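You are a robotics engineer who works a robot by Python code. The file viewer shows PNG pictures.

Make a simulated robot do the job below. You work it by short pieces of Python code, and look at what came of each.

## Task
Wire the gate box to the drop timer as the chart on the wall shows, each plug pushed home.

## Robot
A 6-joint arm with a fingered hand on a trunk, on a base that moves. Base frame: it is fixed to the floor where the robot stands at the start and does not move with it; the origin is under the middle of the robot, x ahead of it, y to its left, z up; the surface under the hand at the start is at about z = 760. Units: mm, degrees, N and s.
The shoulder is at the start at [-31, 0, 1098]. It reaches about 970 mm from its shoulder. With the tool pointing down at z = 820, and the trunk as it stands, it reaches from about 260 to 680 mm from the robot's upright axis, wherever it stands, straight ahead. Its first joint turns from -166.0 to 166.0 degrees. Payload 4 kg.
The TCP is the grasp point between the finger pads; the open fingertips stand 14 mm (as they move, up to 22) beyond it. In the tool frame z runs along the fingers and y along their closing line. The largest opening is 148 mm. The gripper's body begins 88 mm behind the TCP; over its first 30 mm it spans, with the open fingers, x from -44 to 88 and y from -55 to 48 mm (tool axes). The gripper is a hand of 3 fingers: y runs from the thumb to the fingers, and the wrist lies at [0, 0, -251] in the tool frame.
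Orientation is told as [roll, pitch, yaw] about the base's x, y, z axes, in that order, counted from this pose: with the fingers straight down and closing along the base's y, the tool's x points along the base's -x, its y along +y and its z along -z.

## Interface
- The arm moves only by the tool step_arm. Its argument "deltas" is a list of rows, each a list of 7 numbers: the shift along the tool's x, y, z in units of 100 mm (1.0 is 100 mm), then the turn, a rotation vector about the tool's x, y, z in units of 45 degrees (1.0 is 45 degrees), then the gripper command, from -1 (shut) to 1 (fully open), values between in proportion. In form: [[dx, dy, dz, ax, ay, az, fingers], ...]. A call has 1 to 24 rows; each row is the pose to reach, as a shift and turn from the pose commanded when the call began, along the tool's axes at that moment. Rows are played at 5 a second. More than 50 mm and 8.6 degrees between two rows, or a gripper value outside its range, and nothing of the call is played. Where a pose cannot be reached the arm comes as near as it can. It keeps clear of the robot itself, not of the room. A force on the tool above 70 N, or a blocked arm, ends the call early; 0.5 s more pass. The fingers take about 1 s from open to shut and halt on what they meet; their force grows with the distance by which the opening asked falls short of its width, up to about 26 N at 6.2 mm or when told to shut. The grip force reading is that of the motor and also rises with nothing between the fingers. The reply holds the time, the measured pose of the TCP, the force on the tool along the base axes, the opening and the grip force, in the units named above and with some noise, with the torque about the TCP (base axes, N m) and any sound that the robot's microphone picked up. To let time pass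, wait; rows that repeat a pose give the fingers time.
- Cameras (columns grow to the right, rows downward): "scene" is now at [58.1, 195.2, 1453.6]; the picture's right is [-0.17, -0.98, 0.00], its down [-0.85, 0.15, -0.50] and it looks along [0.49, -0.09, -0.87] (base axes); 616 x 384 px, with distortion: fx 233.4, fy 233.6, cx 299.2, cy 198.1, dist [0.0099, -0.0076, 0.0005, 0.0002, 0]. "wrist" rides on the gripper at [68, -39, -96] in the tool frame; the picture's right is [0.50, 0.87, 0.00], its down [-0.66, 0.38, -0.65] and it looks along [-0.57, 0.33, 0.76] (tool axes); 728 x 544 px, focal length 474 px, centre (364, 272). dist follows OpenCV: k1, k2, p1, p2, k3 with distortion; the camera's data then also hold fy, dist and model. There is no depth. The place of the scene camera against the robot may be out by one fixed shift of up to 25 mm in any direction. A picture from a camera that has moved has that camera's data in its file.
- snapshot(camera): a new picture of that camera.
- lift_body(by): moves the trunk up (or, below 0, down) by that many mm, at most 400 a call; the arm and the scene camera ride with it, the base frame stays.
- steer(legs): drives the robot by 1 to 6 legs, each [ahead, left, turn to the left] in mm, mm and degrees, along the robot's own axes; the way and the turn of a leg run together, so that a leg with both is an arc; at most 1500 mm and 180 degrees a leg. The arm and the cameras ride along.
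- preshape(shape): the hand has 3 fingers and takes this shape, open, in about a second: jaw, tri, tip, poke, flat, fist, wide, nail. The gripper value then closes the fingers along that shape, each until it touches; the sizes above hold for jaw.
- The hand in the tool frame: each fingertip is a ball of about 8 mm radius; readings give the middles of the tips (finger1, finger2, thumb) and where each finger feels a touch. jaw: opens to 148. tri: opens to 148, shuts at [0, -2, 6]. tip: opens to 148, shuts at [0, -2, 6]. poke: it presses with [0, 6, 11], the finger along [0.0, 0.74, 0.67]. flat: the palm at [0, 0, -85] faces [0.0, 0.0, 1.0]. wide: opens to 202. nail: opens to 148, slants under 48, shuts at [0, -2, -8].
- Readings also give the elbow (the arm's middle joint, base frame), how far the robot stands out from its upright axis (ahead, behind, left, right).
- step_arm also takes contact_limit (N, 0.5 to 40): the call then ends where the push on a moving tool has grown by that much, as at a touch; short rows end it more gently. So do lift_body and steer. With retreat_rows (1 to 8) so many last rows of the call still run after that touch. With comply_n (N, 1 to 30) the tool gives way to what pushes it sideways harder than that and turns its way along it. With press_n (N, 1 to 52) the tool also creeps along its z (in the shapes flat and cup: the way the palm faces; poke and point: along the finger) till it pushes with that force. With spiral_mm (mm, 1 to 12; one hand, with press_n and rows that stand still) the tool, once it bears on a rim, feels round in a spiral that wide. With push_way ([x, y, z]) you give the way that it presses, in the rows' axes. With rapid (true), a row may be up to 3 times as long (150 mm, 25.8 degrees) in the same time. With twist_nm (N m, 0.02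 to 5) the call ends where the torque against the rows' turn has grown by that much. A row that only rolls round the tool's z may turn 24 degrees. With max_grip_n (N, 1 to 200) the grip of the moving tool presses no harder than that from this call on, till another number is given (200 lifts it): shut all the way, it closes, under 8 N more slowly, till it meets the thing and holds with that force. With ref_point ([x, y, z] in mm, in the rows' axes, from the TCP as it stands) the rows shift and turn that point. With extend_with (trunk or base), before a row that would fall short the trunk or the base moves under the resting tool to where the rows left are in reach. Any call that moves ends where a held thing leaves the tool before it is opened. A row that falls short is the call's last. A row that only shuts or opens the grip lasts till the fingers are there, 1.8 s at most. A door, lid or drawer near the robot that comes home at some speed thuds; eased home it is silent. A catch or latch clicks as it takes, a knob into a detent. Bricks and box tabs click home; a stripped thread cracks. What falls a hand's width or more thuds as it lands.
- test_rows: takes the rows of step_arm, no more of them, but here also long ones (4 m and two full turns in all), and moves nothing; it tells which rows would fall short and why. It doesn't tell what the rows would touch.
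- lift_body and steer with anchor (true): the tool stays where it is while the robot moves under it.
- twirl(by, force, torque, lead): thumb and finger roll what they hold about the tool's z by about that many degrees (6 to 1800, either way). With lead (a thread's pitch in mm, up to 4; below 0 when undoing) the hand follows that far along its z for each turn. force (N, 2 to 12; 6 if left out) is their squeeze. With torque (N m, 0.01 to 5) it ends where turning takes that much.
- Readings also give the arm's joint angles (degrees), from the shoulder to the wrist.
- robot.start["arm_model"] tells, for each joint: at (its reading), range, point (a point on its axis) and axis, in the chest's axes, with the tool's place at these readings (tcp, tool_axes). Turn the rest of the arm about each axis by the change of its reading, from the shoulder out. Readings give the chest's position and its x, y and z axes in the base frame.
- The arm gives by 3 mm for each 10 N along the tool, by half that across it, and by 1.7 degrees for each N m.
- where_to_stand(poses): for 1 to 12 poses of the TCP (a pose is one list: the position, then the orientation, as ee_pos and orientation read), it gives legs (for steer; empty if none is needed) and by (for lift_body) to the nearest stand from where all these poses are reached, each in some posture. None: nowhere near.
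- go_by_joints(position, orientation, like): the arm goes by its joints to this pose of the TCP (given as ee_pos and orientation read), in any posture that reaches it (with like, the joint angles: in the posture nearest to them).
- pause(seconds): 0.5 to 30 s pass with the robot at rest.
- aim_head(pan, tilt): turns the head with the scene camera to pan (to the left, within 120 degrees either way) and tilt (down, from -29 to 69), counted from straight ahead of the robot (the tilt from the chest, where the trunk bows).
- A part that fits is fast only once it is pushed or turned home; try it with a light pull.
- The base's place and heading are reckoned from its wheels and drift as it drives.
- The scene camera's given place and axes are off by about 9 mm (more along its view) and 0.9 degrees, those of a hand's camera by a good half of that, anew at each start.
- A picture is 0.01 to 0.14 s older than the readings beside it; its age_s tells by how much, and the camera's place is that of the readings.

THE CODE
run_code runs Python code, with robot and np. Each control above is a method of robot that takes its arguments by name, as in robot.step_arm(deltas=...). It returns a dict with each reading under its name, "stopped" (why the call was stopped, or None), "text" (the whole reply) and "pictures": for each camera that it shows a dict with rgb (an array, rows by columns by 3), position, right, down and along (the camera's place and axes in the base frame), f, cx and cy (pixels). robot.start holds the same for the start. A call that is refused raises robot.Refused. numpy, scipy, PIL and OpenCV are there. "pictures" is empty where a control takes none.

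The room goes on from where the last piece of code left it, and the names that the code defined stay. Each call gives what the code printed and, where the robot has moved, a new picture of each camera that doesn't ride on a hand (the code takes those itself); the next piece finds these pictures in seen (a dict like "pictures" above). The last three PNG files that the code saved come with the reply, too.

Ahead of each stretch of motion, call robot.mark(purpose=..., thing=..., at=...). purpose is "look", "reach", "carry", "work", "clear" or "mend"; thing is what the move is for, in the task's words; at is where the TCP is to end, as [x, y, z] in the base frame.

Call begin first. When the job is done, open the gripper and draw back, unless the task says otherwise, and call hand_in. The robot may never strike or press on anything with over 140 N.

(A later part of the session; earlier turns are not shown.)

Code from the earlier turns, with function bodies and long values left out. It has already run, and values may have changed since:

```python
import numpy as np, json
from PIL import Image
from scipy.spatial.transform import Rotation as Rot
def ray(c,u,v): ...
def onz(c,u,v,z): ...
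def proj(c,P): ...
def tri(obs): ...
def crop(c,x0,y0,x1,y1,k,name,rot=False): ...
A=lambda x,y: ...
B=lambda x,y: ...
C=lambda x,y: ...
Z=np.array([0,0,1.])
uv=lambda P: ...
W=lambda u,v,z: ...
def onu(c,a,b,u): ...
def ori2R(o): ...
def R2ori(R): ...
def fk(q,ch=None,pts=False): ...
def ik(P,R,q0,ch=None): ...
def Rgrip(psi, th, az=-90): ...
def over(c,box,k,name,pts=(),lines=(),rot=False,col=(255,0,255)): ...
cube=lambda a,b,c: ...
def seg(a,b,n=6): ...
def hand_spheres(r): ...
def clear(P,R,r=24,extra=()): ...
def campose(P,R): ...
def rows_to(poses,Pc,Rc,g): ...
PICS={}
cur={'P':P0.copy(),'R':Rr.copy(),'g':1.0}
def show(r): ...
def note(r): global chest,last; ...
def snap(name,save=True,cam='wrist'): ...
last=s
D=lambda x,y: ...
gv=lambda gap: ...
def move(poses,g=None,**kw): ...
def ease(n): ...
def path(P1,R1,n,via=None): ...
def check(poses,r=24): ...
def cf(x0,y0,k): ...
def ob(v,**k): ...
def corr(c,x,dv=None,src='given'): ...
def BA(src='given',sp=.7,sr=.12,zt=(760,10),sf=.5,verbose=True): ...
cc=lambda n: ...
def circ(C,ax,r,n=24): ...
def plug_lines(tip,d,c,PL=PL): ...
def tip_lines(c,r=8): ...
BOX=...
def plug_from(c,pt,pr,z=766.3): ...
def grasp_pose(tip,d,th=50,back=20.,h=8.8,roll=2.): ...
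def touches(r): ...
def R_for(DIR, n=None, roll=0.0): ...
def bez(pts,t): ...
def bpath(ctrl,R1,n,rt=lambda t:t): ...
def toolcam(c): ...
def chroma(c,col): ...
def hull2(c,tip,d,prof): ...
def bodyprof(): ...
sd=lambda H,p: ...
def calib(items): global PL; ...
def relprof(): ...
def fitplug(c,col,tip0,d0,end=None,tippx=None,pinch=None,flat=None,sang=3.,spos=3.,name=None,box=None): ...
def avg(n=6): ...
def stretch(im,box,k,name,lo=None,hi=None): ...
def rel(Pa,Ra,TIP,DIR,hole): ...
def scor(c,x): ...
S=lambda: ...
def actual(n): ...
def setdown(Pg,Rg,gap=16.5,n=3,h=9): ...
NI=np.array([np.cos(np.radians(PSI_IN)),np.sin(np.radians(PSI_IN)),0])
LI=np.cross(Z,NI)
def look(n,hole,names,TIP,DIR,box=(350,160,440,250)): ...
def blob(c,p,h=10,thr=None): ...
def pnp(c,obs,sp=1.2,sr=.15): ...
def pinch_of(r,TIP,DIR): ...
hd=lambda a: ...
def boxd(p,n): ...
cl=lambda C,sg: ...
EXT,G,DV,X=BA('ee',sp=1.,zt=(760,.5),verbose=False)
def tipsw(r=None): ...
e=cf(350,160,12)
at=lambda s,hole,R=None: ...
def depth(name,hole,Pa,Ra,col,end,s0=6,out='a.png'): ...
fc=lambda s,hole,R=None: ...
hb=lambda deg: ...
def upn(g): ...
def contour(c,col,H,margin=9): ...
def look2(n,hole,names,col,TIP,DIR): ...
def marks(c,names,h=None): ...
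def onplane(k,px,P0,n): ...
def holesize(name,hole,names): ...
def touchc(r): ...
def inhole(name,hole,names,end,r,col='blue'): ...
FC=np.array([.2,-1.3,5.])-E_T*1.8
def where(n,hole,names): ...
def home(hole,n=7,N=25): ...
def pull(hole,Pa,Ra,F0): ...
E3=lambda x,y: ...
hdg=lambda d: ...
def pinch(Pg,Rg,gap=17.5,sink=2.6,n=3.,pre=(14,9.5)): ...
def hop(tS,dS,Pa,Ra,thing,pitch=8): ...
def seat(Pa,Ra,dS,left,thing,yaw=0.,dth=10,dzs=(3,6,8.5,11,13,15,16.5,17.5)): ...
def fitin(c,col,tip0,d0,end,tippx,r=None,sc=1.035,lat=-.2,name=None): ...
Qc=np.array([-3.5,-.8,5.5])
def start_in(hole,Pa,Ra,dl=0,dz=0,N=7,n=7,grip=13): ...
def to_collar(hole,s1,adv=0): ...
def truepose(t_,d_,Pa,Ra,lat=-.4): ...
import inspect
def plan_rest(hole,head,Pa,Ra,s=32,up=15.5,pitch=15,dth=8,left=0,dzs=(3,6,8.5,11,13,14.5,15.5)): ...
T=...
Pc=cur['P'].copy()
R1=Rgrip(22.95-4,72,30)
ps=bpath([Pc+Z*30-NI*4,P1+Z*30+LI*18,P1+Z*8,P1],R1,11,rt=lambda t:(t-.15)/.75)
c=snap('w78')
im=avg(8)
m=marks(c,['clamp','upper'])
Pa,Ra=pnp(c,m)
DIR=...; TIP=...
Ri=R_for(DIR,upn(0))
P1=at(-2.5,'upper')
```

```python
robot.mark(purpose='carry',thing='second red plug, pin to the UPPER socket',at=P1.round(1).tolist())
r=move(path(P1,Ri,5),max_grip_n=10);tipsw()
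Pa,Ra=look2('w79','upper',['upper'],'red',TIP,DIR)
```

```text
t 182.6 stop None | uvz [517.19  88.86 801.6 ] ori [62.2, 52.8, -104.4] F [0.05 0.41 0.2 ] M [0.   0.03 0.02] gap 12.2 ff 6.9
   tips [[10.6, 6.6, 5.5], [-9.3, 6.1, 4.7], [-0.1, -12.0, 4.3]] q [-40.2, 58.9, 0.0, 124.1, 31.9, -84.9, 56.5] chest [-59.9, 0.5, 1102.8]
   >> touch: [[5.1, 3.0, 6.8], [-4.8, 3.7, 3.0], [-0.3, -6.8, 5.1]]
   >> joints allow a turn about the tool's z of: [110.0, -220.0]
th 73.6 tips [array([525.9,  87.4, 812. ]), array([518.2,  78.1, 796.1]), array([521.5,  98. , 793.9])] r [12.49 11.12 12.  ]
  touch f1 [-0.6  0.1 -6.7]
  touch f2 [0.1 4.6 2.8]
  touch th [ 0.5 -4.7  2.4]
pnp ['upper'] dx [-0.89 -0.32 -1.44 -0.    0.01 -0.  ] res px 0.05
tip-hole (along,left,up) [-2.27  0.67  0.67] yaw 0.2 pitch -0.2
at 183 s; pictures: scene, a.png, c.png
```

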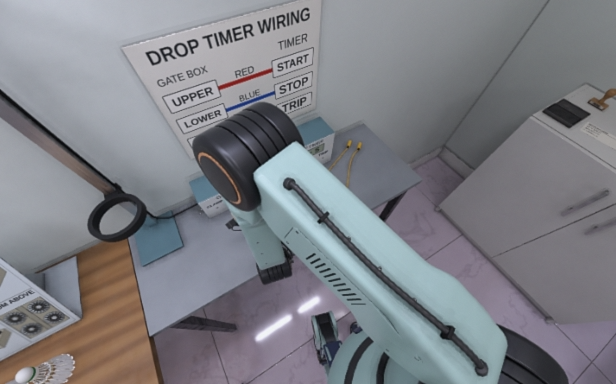

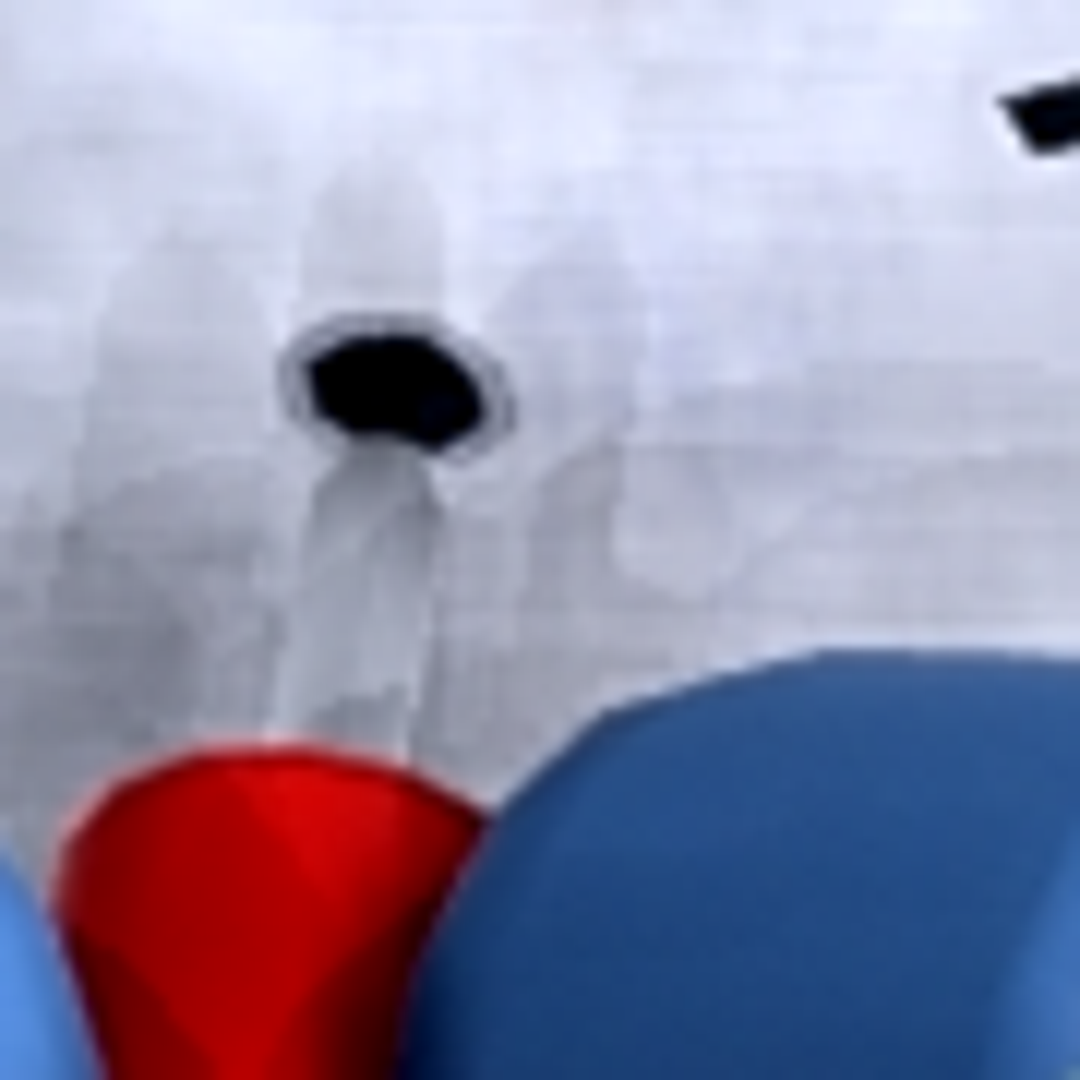

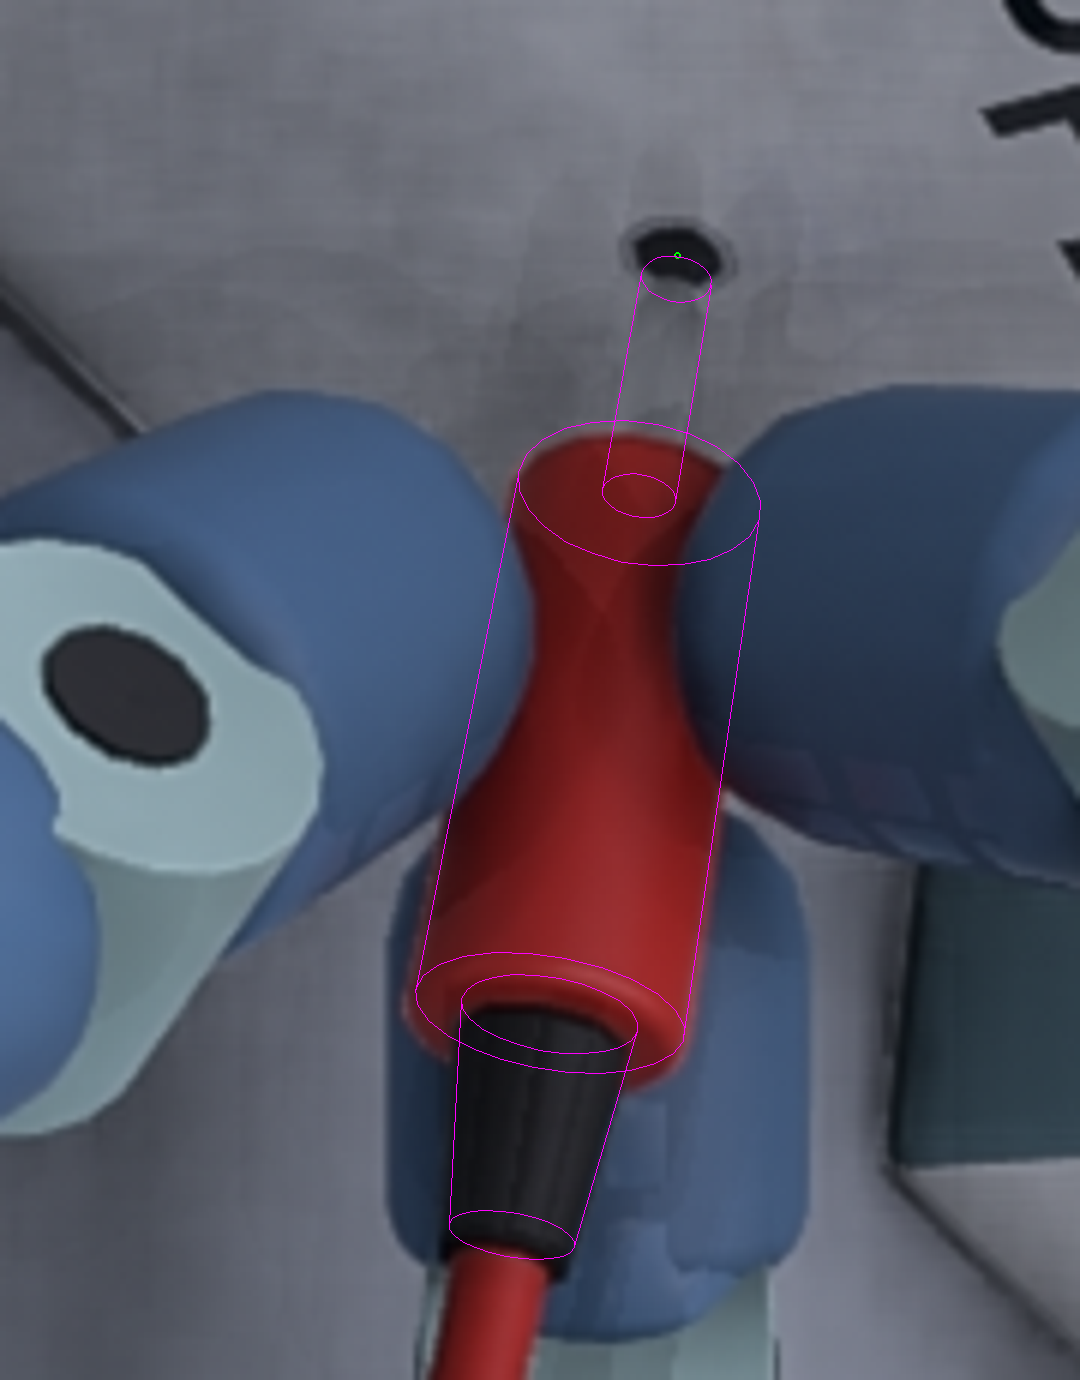

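```python
r=start_in('upper',Pa,Ra,-.3,-.3)
Pa,Ra=look2('w80','upper',[],'red',TIP,DIR)
```

```text
t 184.2 stop None | uvz [524.67  88.24 801.2 ] ori [62.0, 52.9, -104.4] F [-4.72 -0.01  0.7 ] M [ 0.01 -0.01  0.08] gap 12.1 ff 12.5
   tips [[9.8, 6.4, 4.9], [-9.0, 5.9, 3.3], [-0.1, -12.0, 4.3]] q [-39.9, 58.8, 0.0, 122.9, 31.6, -83.8, 55.8] chest [-60.2, 0.3, 1102.8]
   >> mean force: [-2.31, -0.42, 0.45]
   >> touch: [[6.2, 4.0, 6.3], [-5.1, 2.8, 2.8], [-0.3, -6.4, 4.5]]
   >> joints allow a turn about the tool's z of: [110.0, -220.0]
th 73.5 tips [array([532.5,  86.6, 811. ]), array([524.5,  78.1, 796.2]), array([529. ,  97.5, 793.5])] r [11.7  10.76 12.  ]
  touch f1 [ 0.1 -0.  -4.5]
  touch f2 [1.  4.6 1.6]
  touch th [-0.  -4.9  2.8]
F along -4.7169686344237
pnp: no marks
tip-hole (along,left,up) [6.16 0.14 1.69] yaw 0.4 pitch -0.2
at 184 s; pictures: scene, a.png, c.png
```

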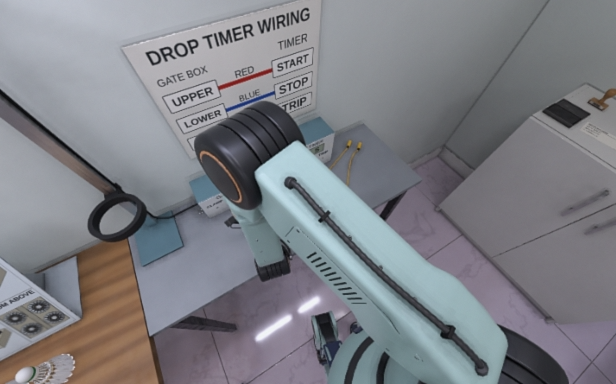

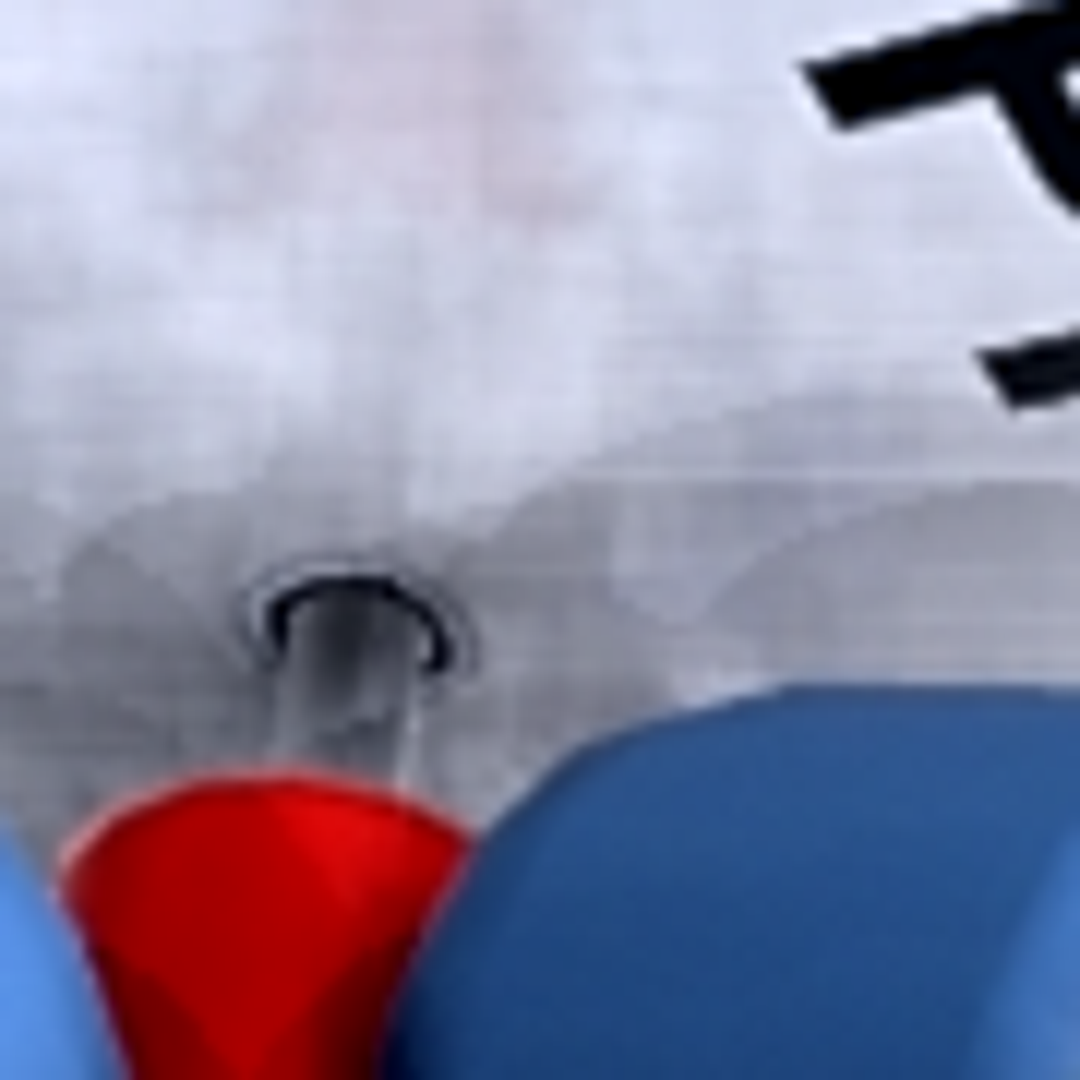

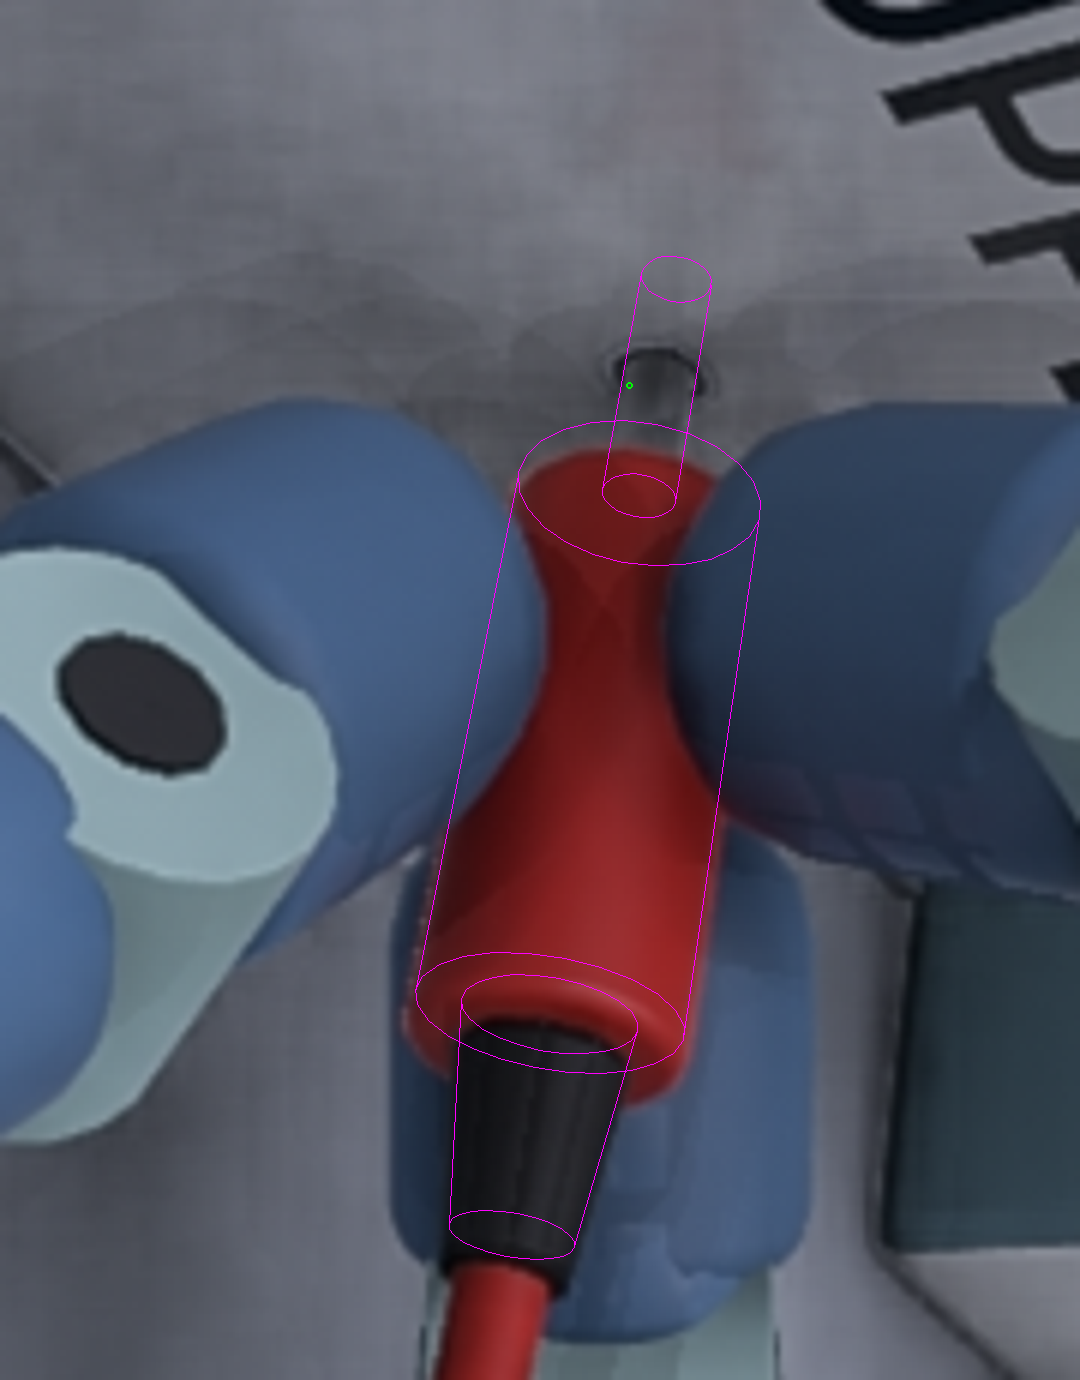

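```python
import cv2
def onpanel(k,px,hole):
    o=np.array(k['position']);d=onz(k,px[0],px[1],o[2]-10)-o
    q=onz(k,px[0],px[1],760.)-o
    t=((X[hole]-o)@NI)/(q@NI);return o+q*t
def mkref(name,hole,names,poly):
    c=PICS[name];Pa,Ra=pnp(c,marks(c,names));k=corr(dict(c,ee=(Pa,Ra)),EXT,None,'ee')
    g=cv2.cvtColor(c['rgb'],cv2.COLOR_RGB2GRAY);mk=np.zeros_like(g);cv2.fillPoly(mk,[np.array(poly,np.int32)],255)
    f=cv2.goodFeaturesToTrack(g,30,.15,8,mask=mk).reshape(-1,2)
    return dict(g=g,f=f,P=np.array([onpanel(k,p,hole) for p in f]))
def refpnp(c,ref):
    k=corr(c,EXT,None,'ee');p=proj(k,ref['P']).astype(np.float32);H,_=cv2.findHomography(ref['f'],p)
    g=cv2.cvtColor(c['rgb'],cv2.COLOR_RGB2GRAY);w=cv2.warpPerspective(ref['g'],H,(728,544),borderMode=cv2.BORDER_REPLICATE)
    w=np.clip(w*float(np.median(g[40:200,420:600]))/np.median(w[40:200,420:600]),0,255).astype(np.uint8)
    q,st,er=cv2.calcOpticalFlowPyrLK(w,g,p.reshape(-1,1,2),None,winSize=(17,17),maxLevel=2);q=q.reshape(-1,2)
    ok=(st.ravel()>0)&(p[:,1]>12)&(p[:,0]<715)&(p[:,1]<200)&(er.ravel()<14);d=q-p;ok&=np.linalg.norm(d-np.median(d[ok],0),axis=1)<1.5
    idx=np.where(ok)[0];idx=idx[np.linspace(0,len(idx)-1,min(6,len(idx))).astype(int)]
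    for j,i in enumerate(idx): X['f%d'%j]=ref['P'][i]
    print('ref n',ok.sum(),'shift',np.median(d[ok],0))
    return pnp(c,{'f%d'%j:q[i] for j,i in enumerate(idx)},sp=2)
c=PICS['w79'];Image.fromarray(c['rgb']).resize((1456,1088)).save('a.png')
REF=mkref('w79','upper',['upper'],[(410,10),(600,10),(600,205),(410,205)])
print(len(REF['f']))
for n in('w78','w79','w80'):
    Pa,Ra=refpnp(PICS[n],REF);rel(Pa,Ra,TIP,DIR,'upper')
```

```text
pnp ['upper'] dx [-0.89 -0.32 -1.44 -0.    0.01 -0.  ] res px 0.05
21
ref n 21 shift [ 3.38 -2.51]
pnp ['f0', 'f1', 'f2', 'f3', 'f4', 'f5'] dx [-0.32 -0.3  -1.03 -0.05 -0.01  0.01] res px 0.1
tip-hole (along,left,up) [-15.77   6.91   0.2 ] yaw 9.9 pitch -0.9
ref n 17 shift [ 5.42 -4.02]
pnp ['f0', 'f1', 'f2', 'f3', 'f4', 'f5'] dx [-0.79 -0.37 -1.47 -0.02 -0.01 -0.  ] res px 0.09
tip-hole (along,left,up) [-2.19  0.59  0.64] yaw 0.2 pitch -0.2
ref n 14 shift [ 5.8  -1.29]
pnp ['f0', 'f1', 'f2', 'f3', 'f4', 'f5'] dx [-1.12  0.46 -1.04 -0.07  0.   -0.01] res px 0.12
tip-hole (along,left,up) [5.27 0.96 0.63] yaw 0.4 pitch -0.3
at 184 s; pictures: a.png
```

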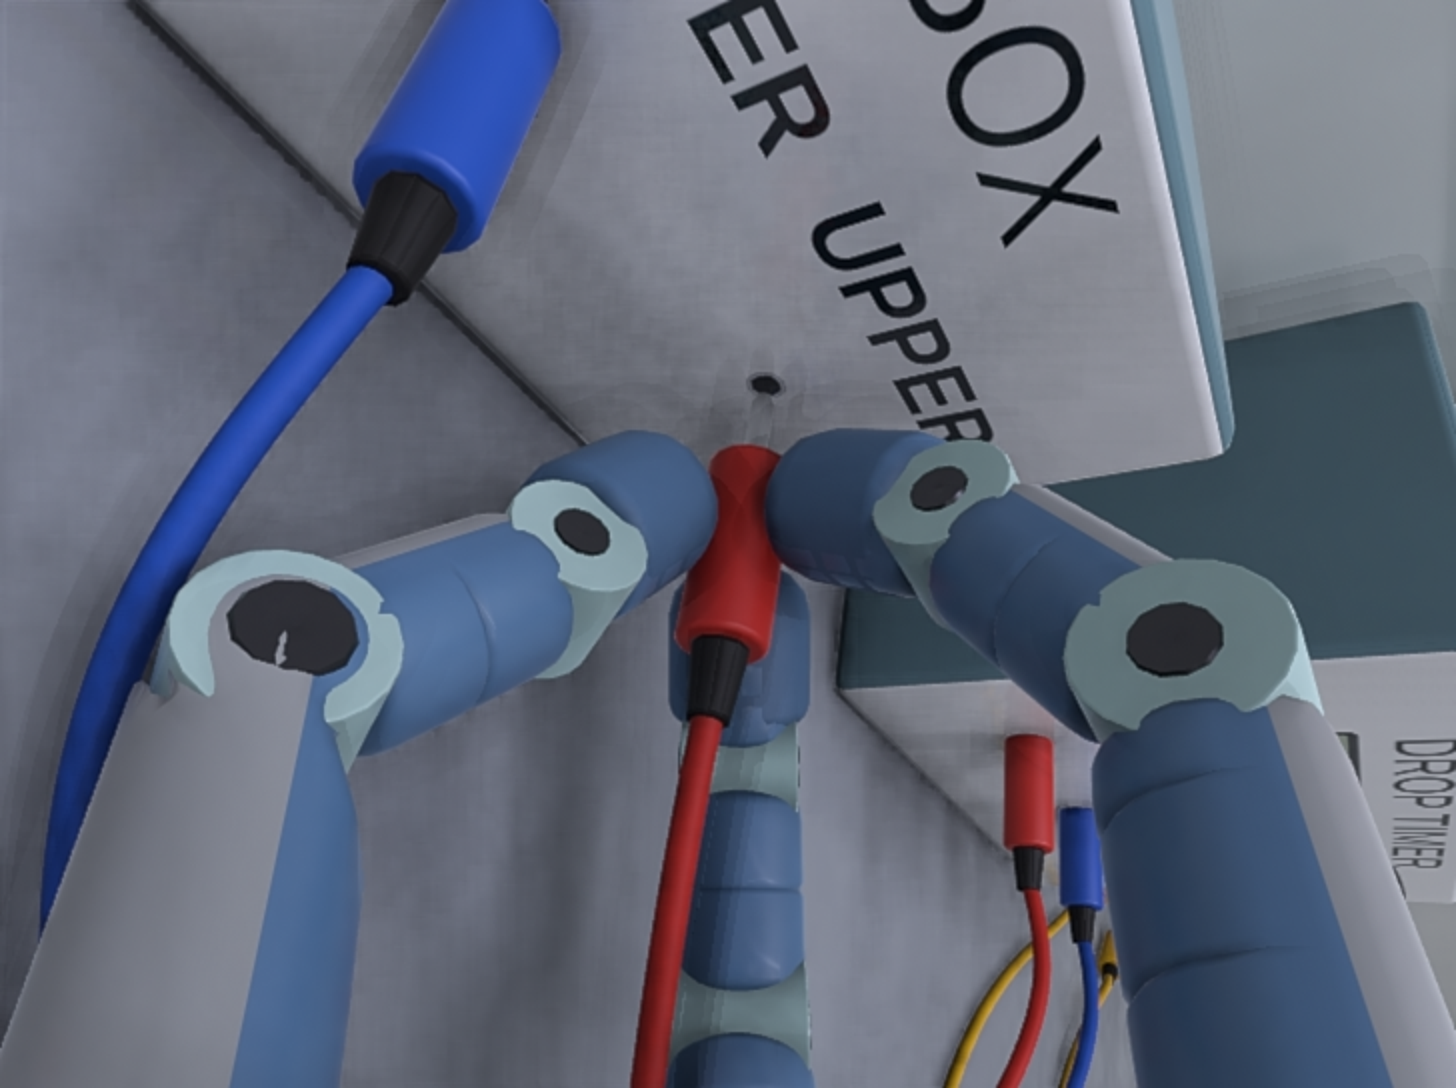

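```python
def where2(n,hole):
    c=snap(n);Pa,Ra=refpnp(c,REF);q=Pa+Ra@FC-X[hole];print('finger centre',(q@NI).round(1),(q@LI).round(1),q[2].round(1));return Pa,Ra
cur.update(P=Pa+NI*2,R=Ra)
r=to_collar('upper',-43,adv=3)
Pa,Ra=where2('w81','upper')
```

```text
t 184.9 stop None | uvz [526.44  88.09 801.1 ] ori [62.2, 52.9, -104.3] F [-3.3   1.16  0.8 ] M [0.  0.  0.1] gap 12.1 ff 13.2
   tips [[9.8, 6.4, 4.9], [-9.0, 5.9, 3.3], [-0.1, -12.0, 4.3]] q [-39.6, 58.8, 0.0, 122.4, 31.3, -83.4, 55.5] chest [-60.3, 0.3, 1102.8]
   >> touch: [[6.1, 3.9, 6.4], [-5.0, 2.9, 3.5], [-0.2, -6.9, 5.1]]
   >> joints allow a turn about the tool's z of: [110.0, -220.0]
F along -3.3043801320897583
t 187.4 stop None | uvz [502.9   87.06 800.  ] ori [69.1, 58.3, -87.1] F [-2.65 -0.48  1.3 ] M [-0.03 -0.1   0.01] gap 0.6 ff 8.5
   tips [[8.0, 5.6, 6.0], [-6.7, 5.0, 6.6], [-0.2, -8.8, 7.4]] q [-32.1, 63.0, 0.0, 127.2, 11.8, -97.5, 58.9] chest [-60.2, 0.3, 1102.8]
   >> mean force: [-1.56, -0.33, 0.86]
   >> touch: [[6.9, 3.7, 11.5], [-2.1, 1.3, 5.8], [-0.2, -3.7, 7.0]]
   >> joints allow a turn about the tool's z of: [110.0, -230.0]
th 79.2 tips [array([510.6,  86.2, 808.4]), array([508.8,  79.4, 795.5]), array([509.3,  94.6, 794.1])] r [9.77 8.36 8.8 ]
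  touch f1 [ 5.   1.1 -2.9]
  touch f2 [-0.4  5.5  2.2]
  touch th [ 0.1 -4.4  2.6]
F along -2.6485278086309836
ref n 16 shift [ 2.01 -2.59]
pnp ['f0', 'f1', 'f2', 'f3', 'f4', 'f5'] dx [ 1.7  -0.76 -1.24 -0.02  0.    0.01] res px 0.19
finger centre -44.0 -0.1 -0.6
at 187 s; pictures: scene, w81.png
```

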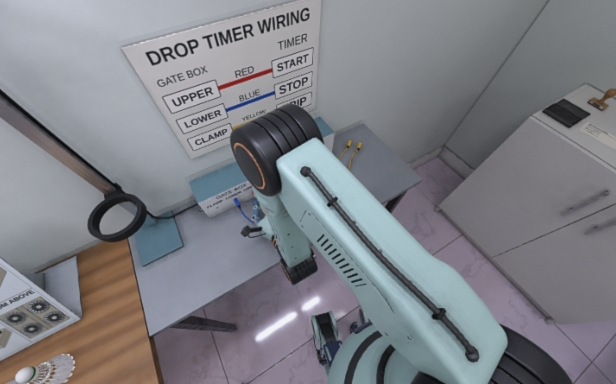

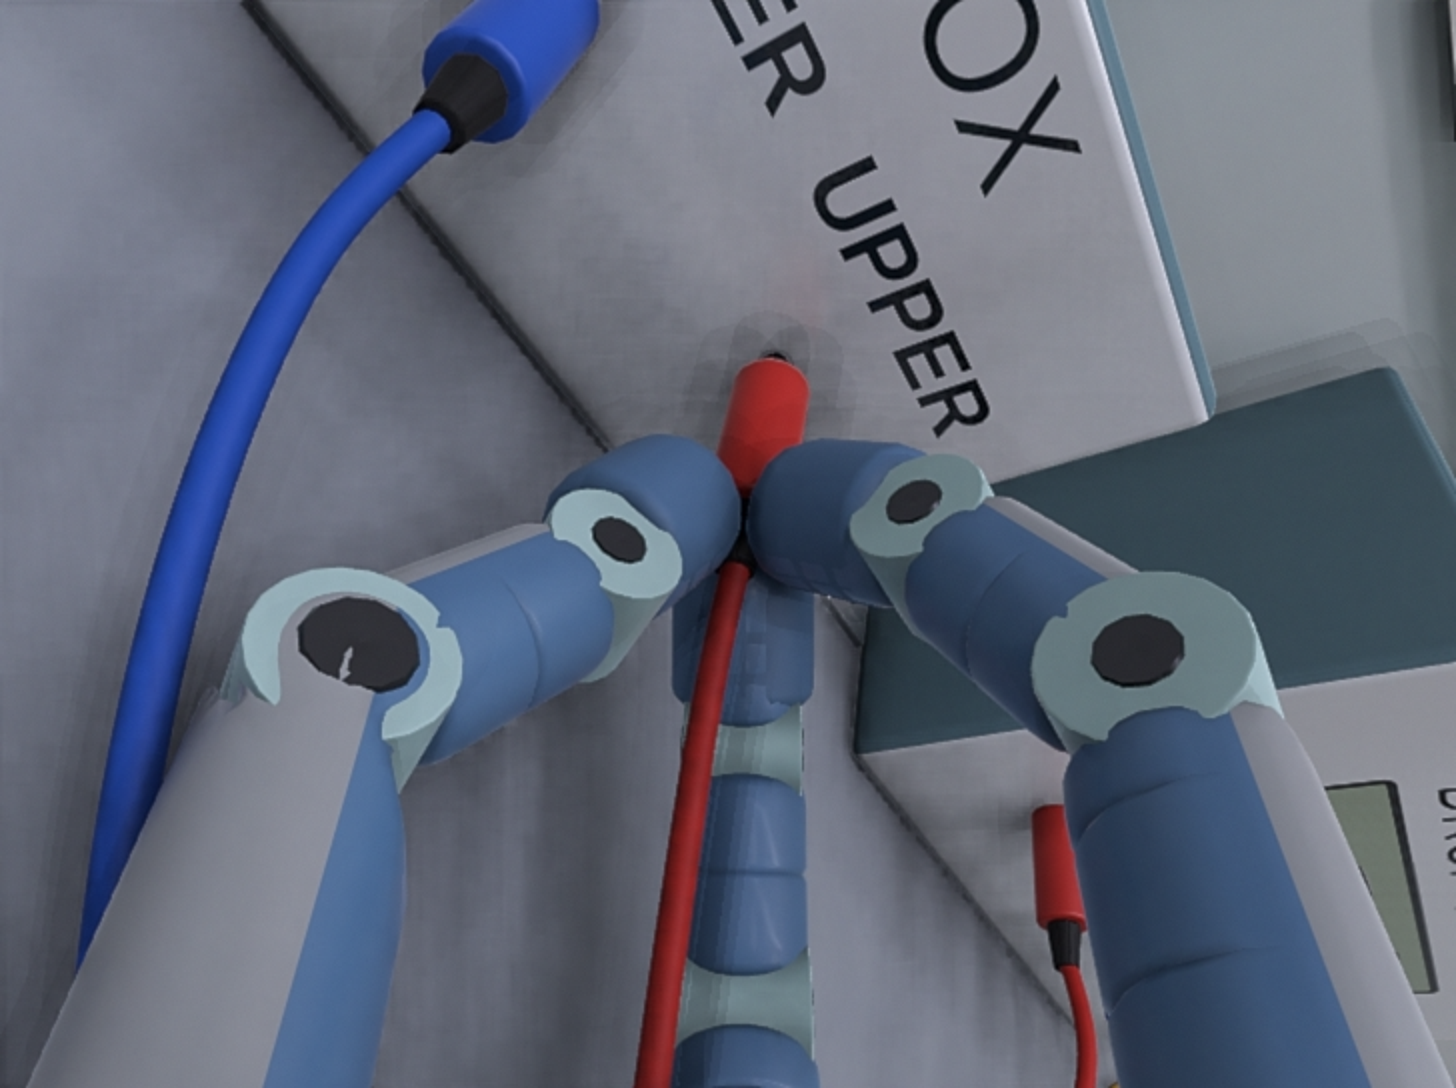

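```python
r=home('upper')
Pa,Ra=where2('w82','upper');F0=float(np.array(r['contact_force'])@NI)
```

```text
t 189.0 stop None | uvz [512.38  86.63 801.1 ] ori [69.2, 58.4, -86.8] F [-23.59   1.88   3.1 ] M [ 0.01 -0.19  0.06] gap 0.7 ff 11.1
   tips [[7.0, 6.3, 4.8], [-6.7, 5.0, 6.6], [-0.2, -8.8, 7.4]] q [-31.9, 62.6, 0.0, 126.0, 11.4, -95.8, 58.5] chest [-63.5, -1.1, 1102.7]
   >> mean force: [-16.19, -4.95, 3.92]
   >> touch: [[6.1, 2.9, 12.0], [-3.2, 1.3, 6.0], [0.5, -3.8, 8.1]]
   >> joints allow a turn about the tool's z of: [110.0, -230.0]
   >> heard: snap
th 79.3 tips [array([518.8,  84.7, 809.3]), array([518.3,  79. , 796.6]), array([518.8,  94.2, 795.2])] r [9.42 8.36 8.8 ]
  touch f1 [ 6.6  2.5 -3.8]
  touch f2 [-0.4  5.   1.3]
  touch th [ 1.3 -4.   2.9]
F along -23.59497253728342 | heard snap
ref n 17 shift [ 3.02 -2.42]
pnp ['f0', 'f1', 'f2', 'f3', 'f4', 'f5'] dx [-0.6  -0.26 -0.85 -0.1  -0.01 -0.01] res px 0.21
finger centre -36.5 0.7 0.9
at 189 s; pictures: scene, w82.png
```

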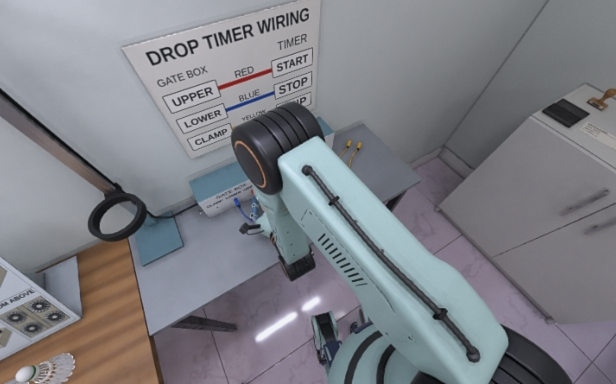

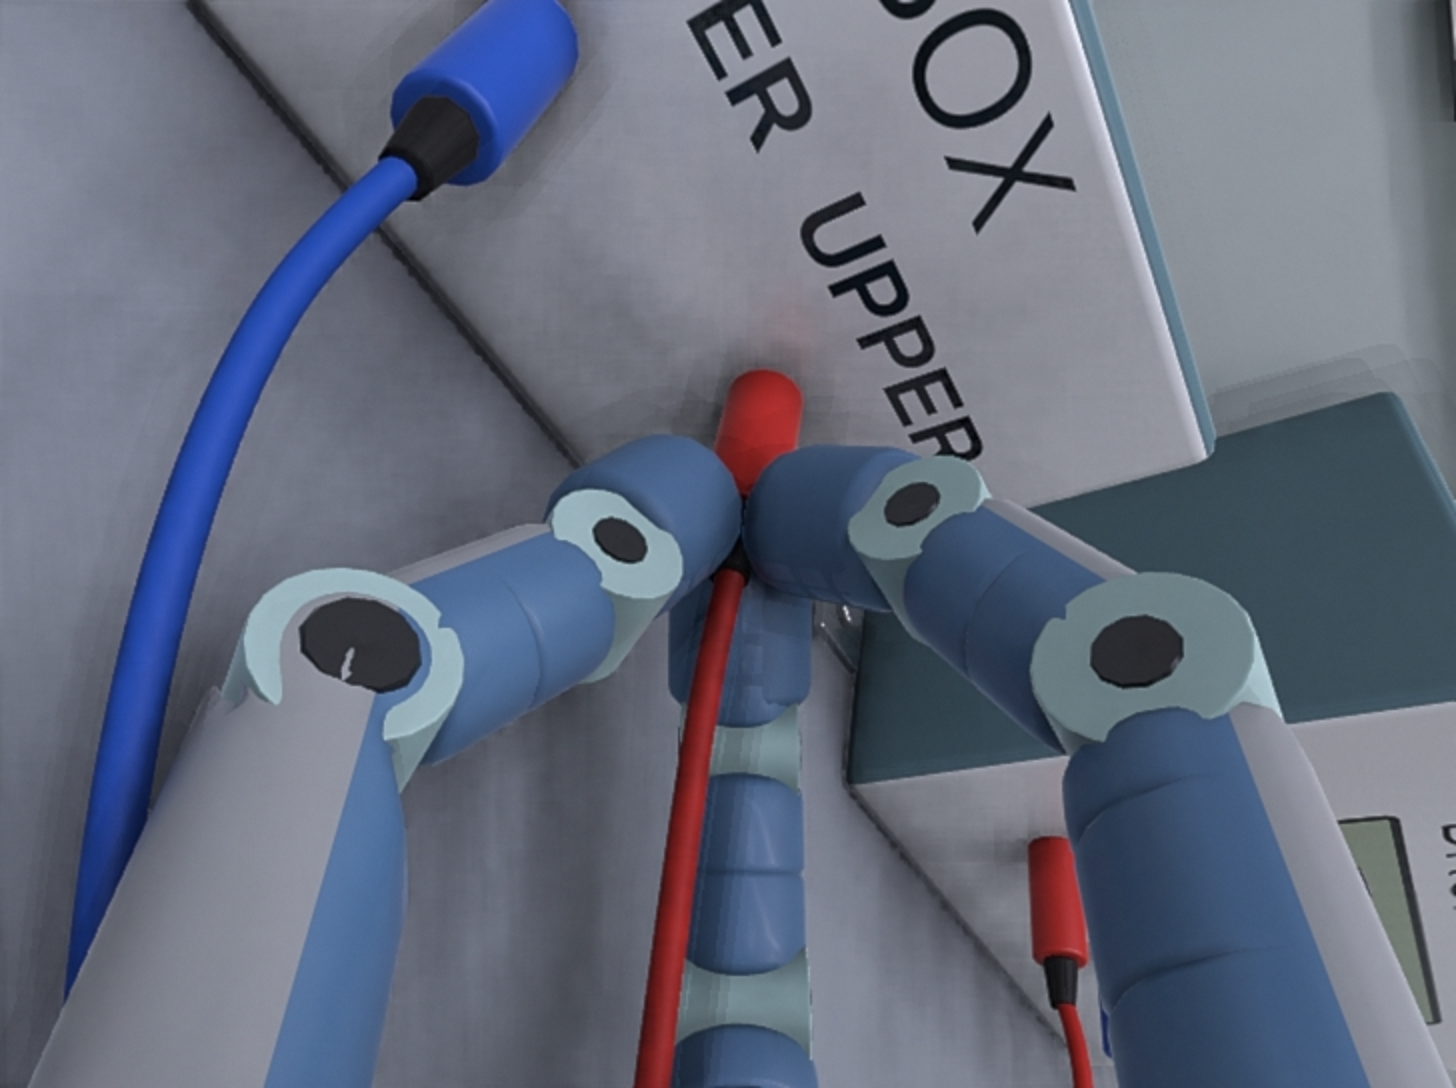

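```python
r=pull('upper',Pa,Ra,F0*.88)
Pa,Ra=where2('w83','upper')
cs=snap('s83',cam='scene')
```

```text
t 190.1 stop None | uvz [509.68  85.74 800.8 ] ori [69.4, 58.3, -86.8] F [2.22 2.15 2.3 ] M [ 0.03 -0.1   0.03] gap 0.1 ff 10.7
   tips [[8.1, 6.1, 5.9], [-6.7, 5.0, 6.6], [-0.2, -8.8, 7.4]] q [-31.9, 62.8, 0.0, 126.5, 11.4, -96.7, 58.7] chest [-60.7, 0.4, 1103.3]
   >> touch: [[7.0, 2.7, 12.3], [-2.9, 1.7, 5.7], [-0.2, -3.0, 6.2]]
   >> joints allow a turn about the tool's z of: [110.0, -230.0]
F along 2.215209357431891
ref n 19 shift [ 4.44 -1.09]
pnp ['f0', 'f1', 'f2', 'f3', 'f4', 'f5'] dx [ 0.33  0.15 -1.38 -0.04 -0.   -0.  ] res px 0.1
finger centre -38.1 -0.1 0.1
at 190 s; pictures: scene, w83.png, s83.png
```

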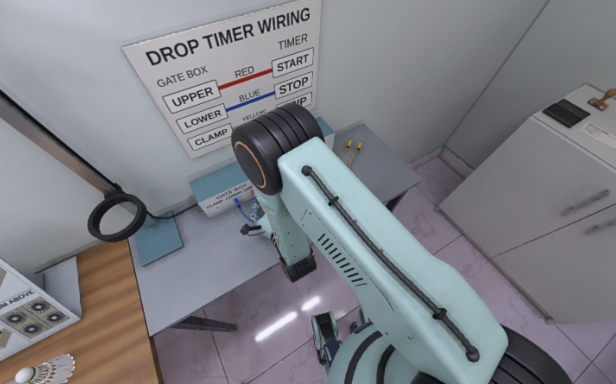

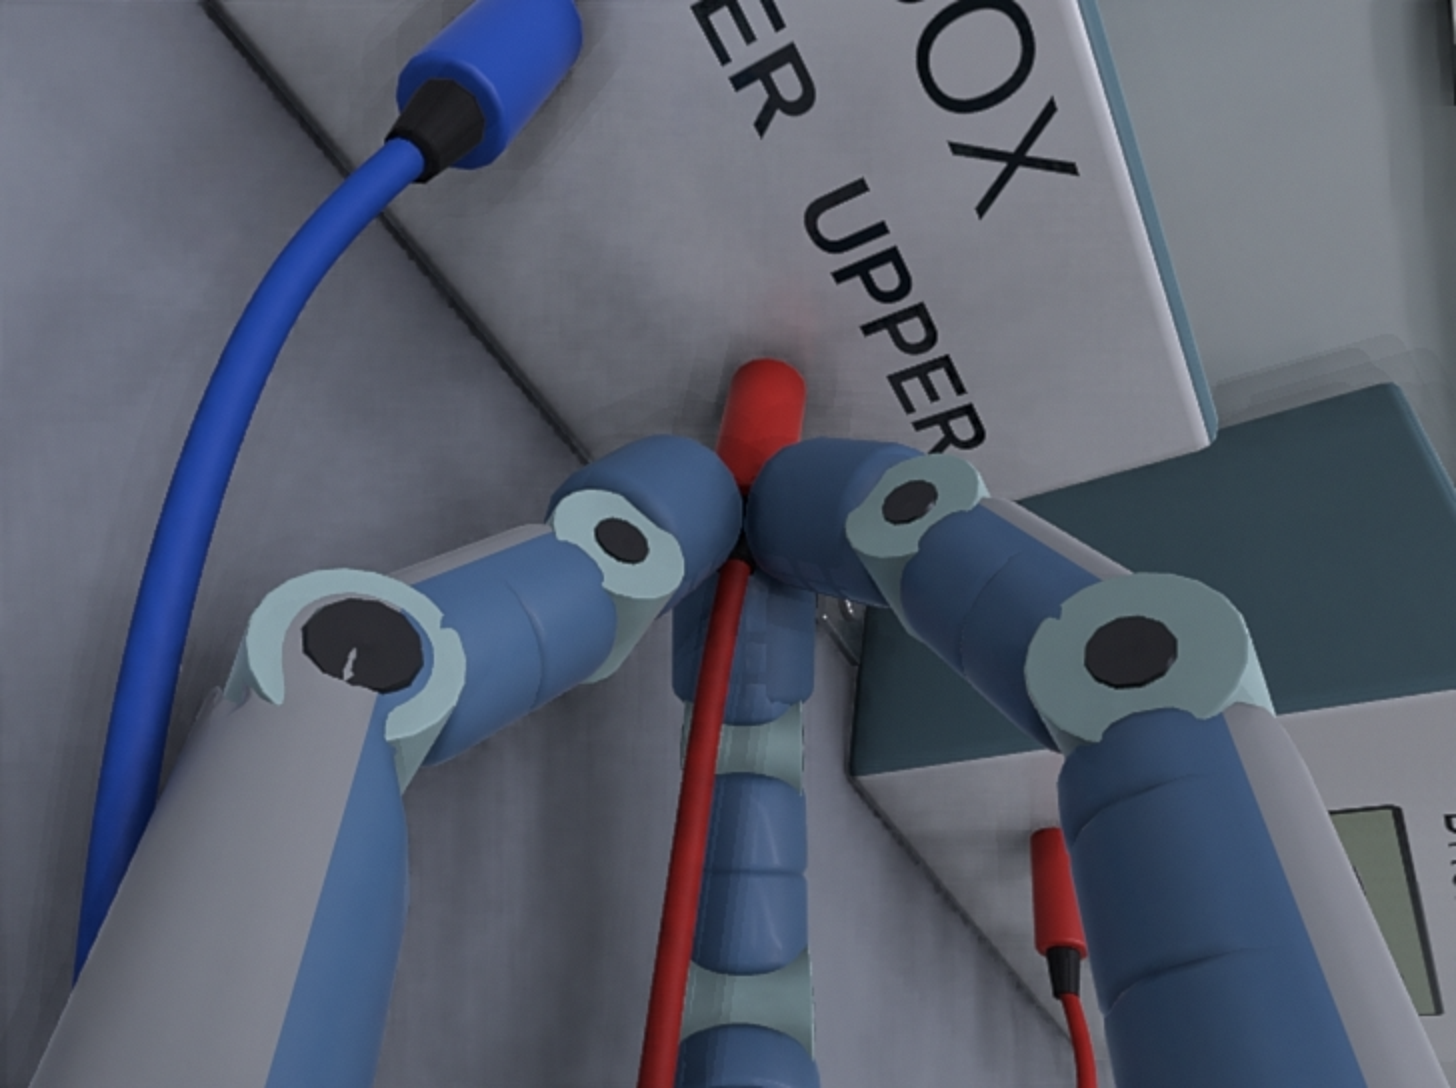

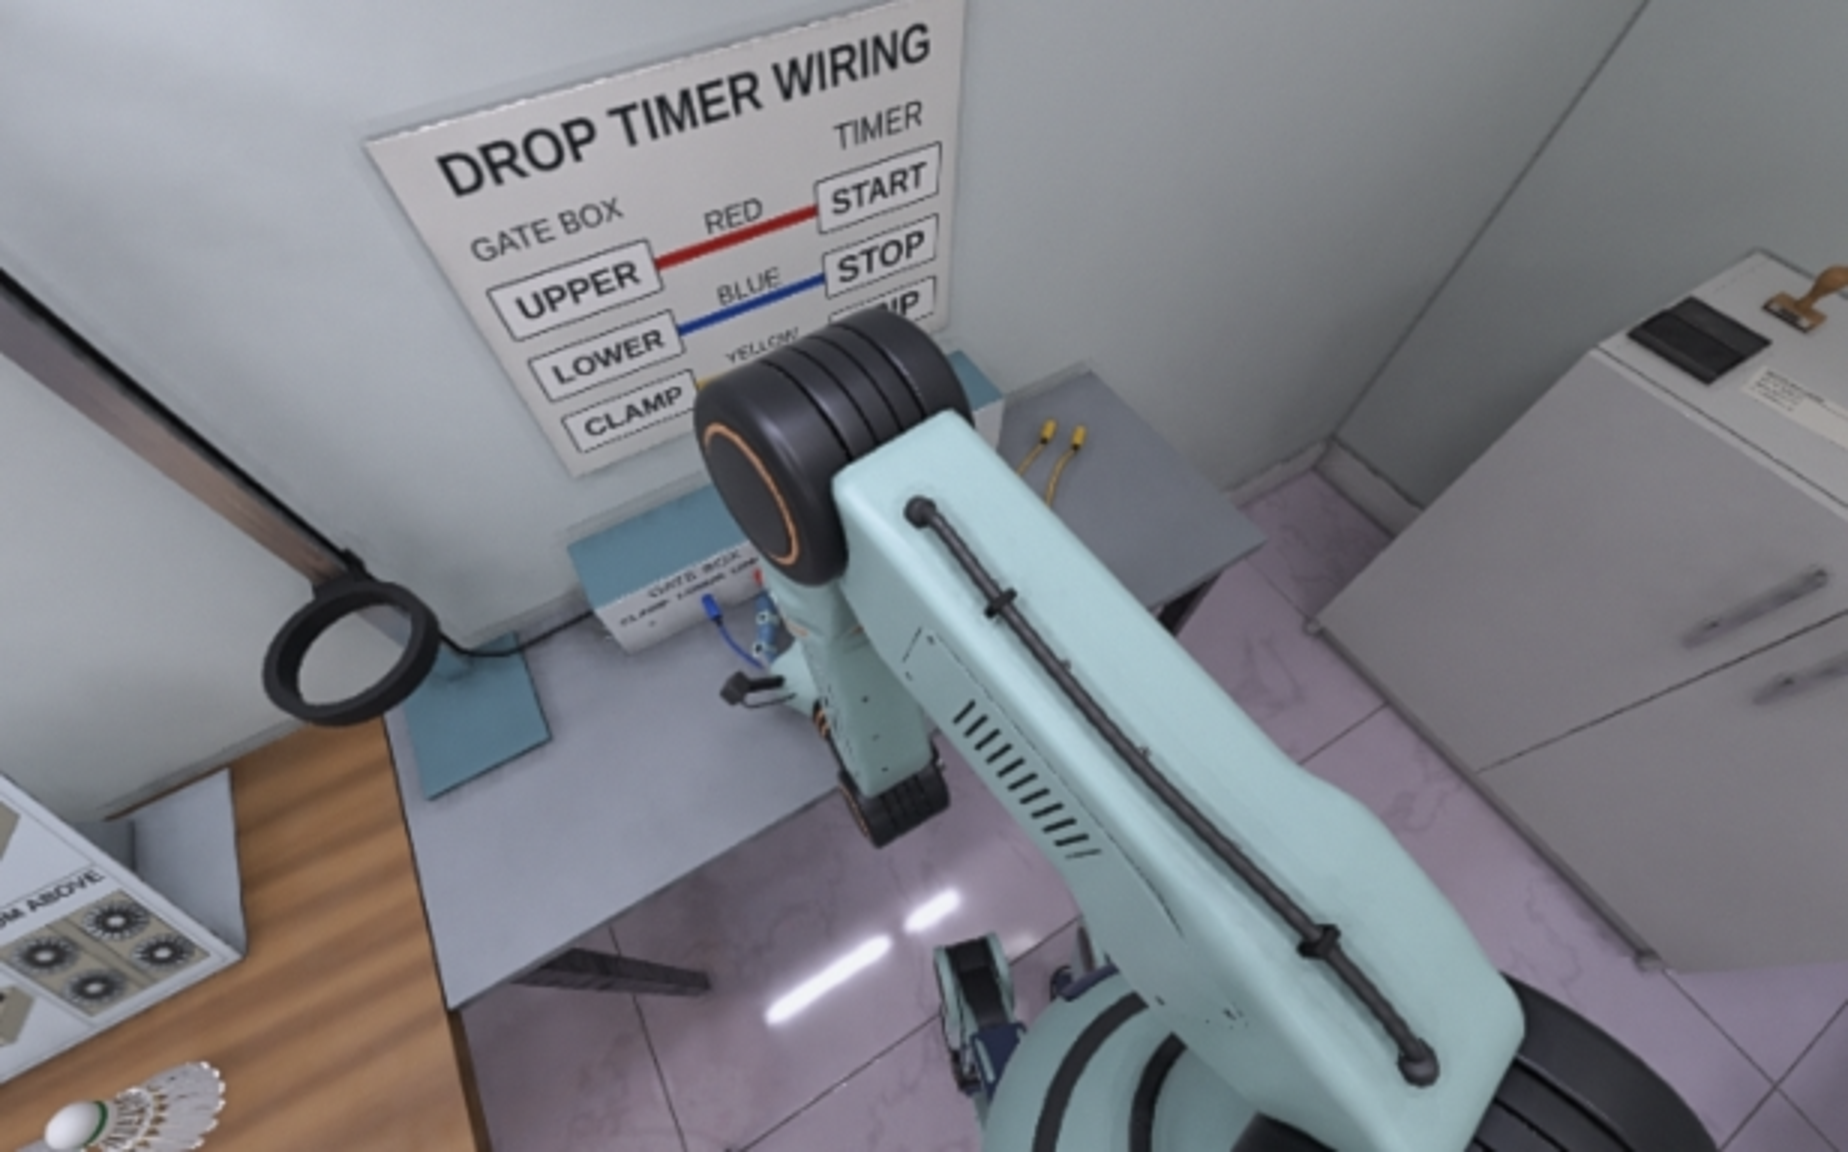

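```python
im=avg(8,cam='scene') if 'cam' in inspect.signature(avg).parameters else np.mean([robot.snapshot(camera='scene')['pictures']['scene']['rgb'].astype(float) for _ in range(6)],0)
box=(325,125,385,175);Image.fromarray(np.clip(im,0,255).astype(np.uint8)).crop(box).resize((1200,1000),Image.BICUBIC).save('a.png')
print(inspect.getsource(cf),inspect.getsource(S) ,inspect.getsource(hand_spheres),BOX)
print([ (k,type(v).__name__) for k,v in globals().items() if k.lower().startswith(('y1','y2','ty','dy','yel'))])
```

```text
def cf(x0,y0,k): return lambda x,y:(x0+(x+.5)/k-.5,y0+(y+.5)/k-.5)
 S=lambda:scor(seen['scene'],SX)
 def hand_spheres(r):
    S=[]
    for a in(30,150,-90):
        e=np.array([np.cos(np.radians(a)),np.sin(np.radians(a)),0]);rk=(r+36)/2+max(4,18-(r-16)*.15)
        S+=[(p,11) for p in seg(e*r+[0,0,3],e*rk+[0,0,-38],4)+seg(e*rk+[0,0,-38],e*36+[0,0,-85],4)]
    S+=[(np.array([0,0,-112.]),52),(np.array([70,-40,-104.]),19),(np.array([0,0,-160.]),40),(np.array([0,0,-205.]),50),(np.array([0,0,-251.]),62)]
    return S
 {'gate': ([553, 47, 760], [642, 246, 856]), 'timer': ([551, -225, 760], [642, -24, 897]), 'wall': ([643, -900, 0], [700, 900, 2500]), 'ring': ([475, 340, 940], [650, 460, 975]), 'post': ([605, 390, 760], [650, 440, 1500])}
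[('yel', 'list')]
at 190 s; pictures: a.png
```

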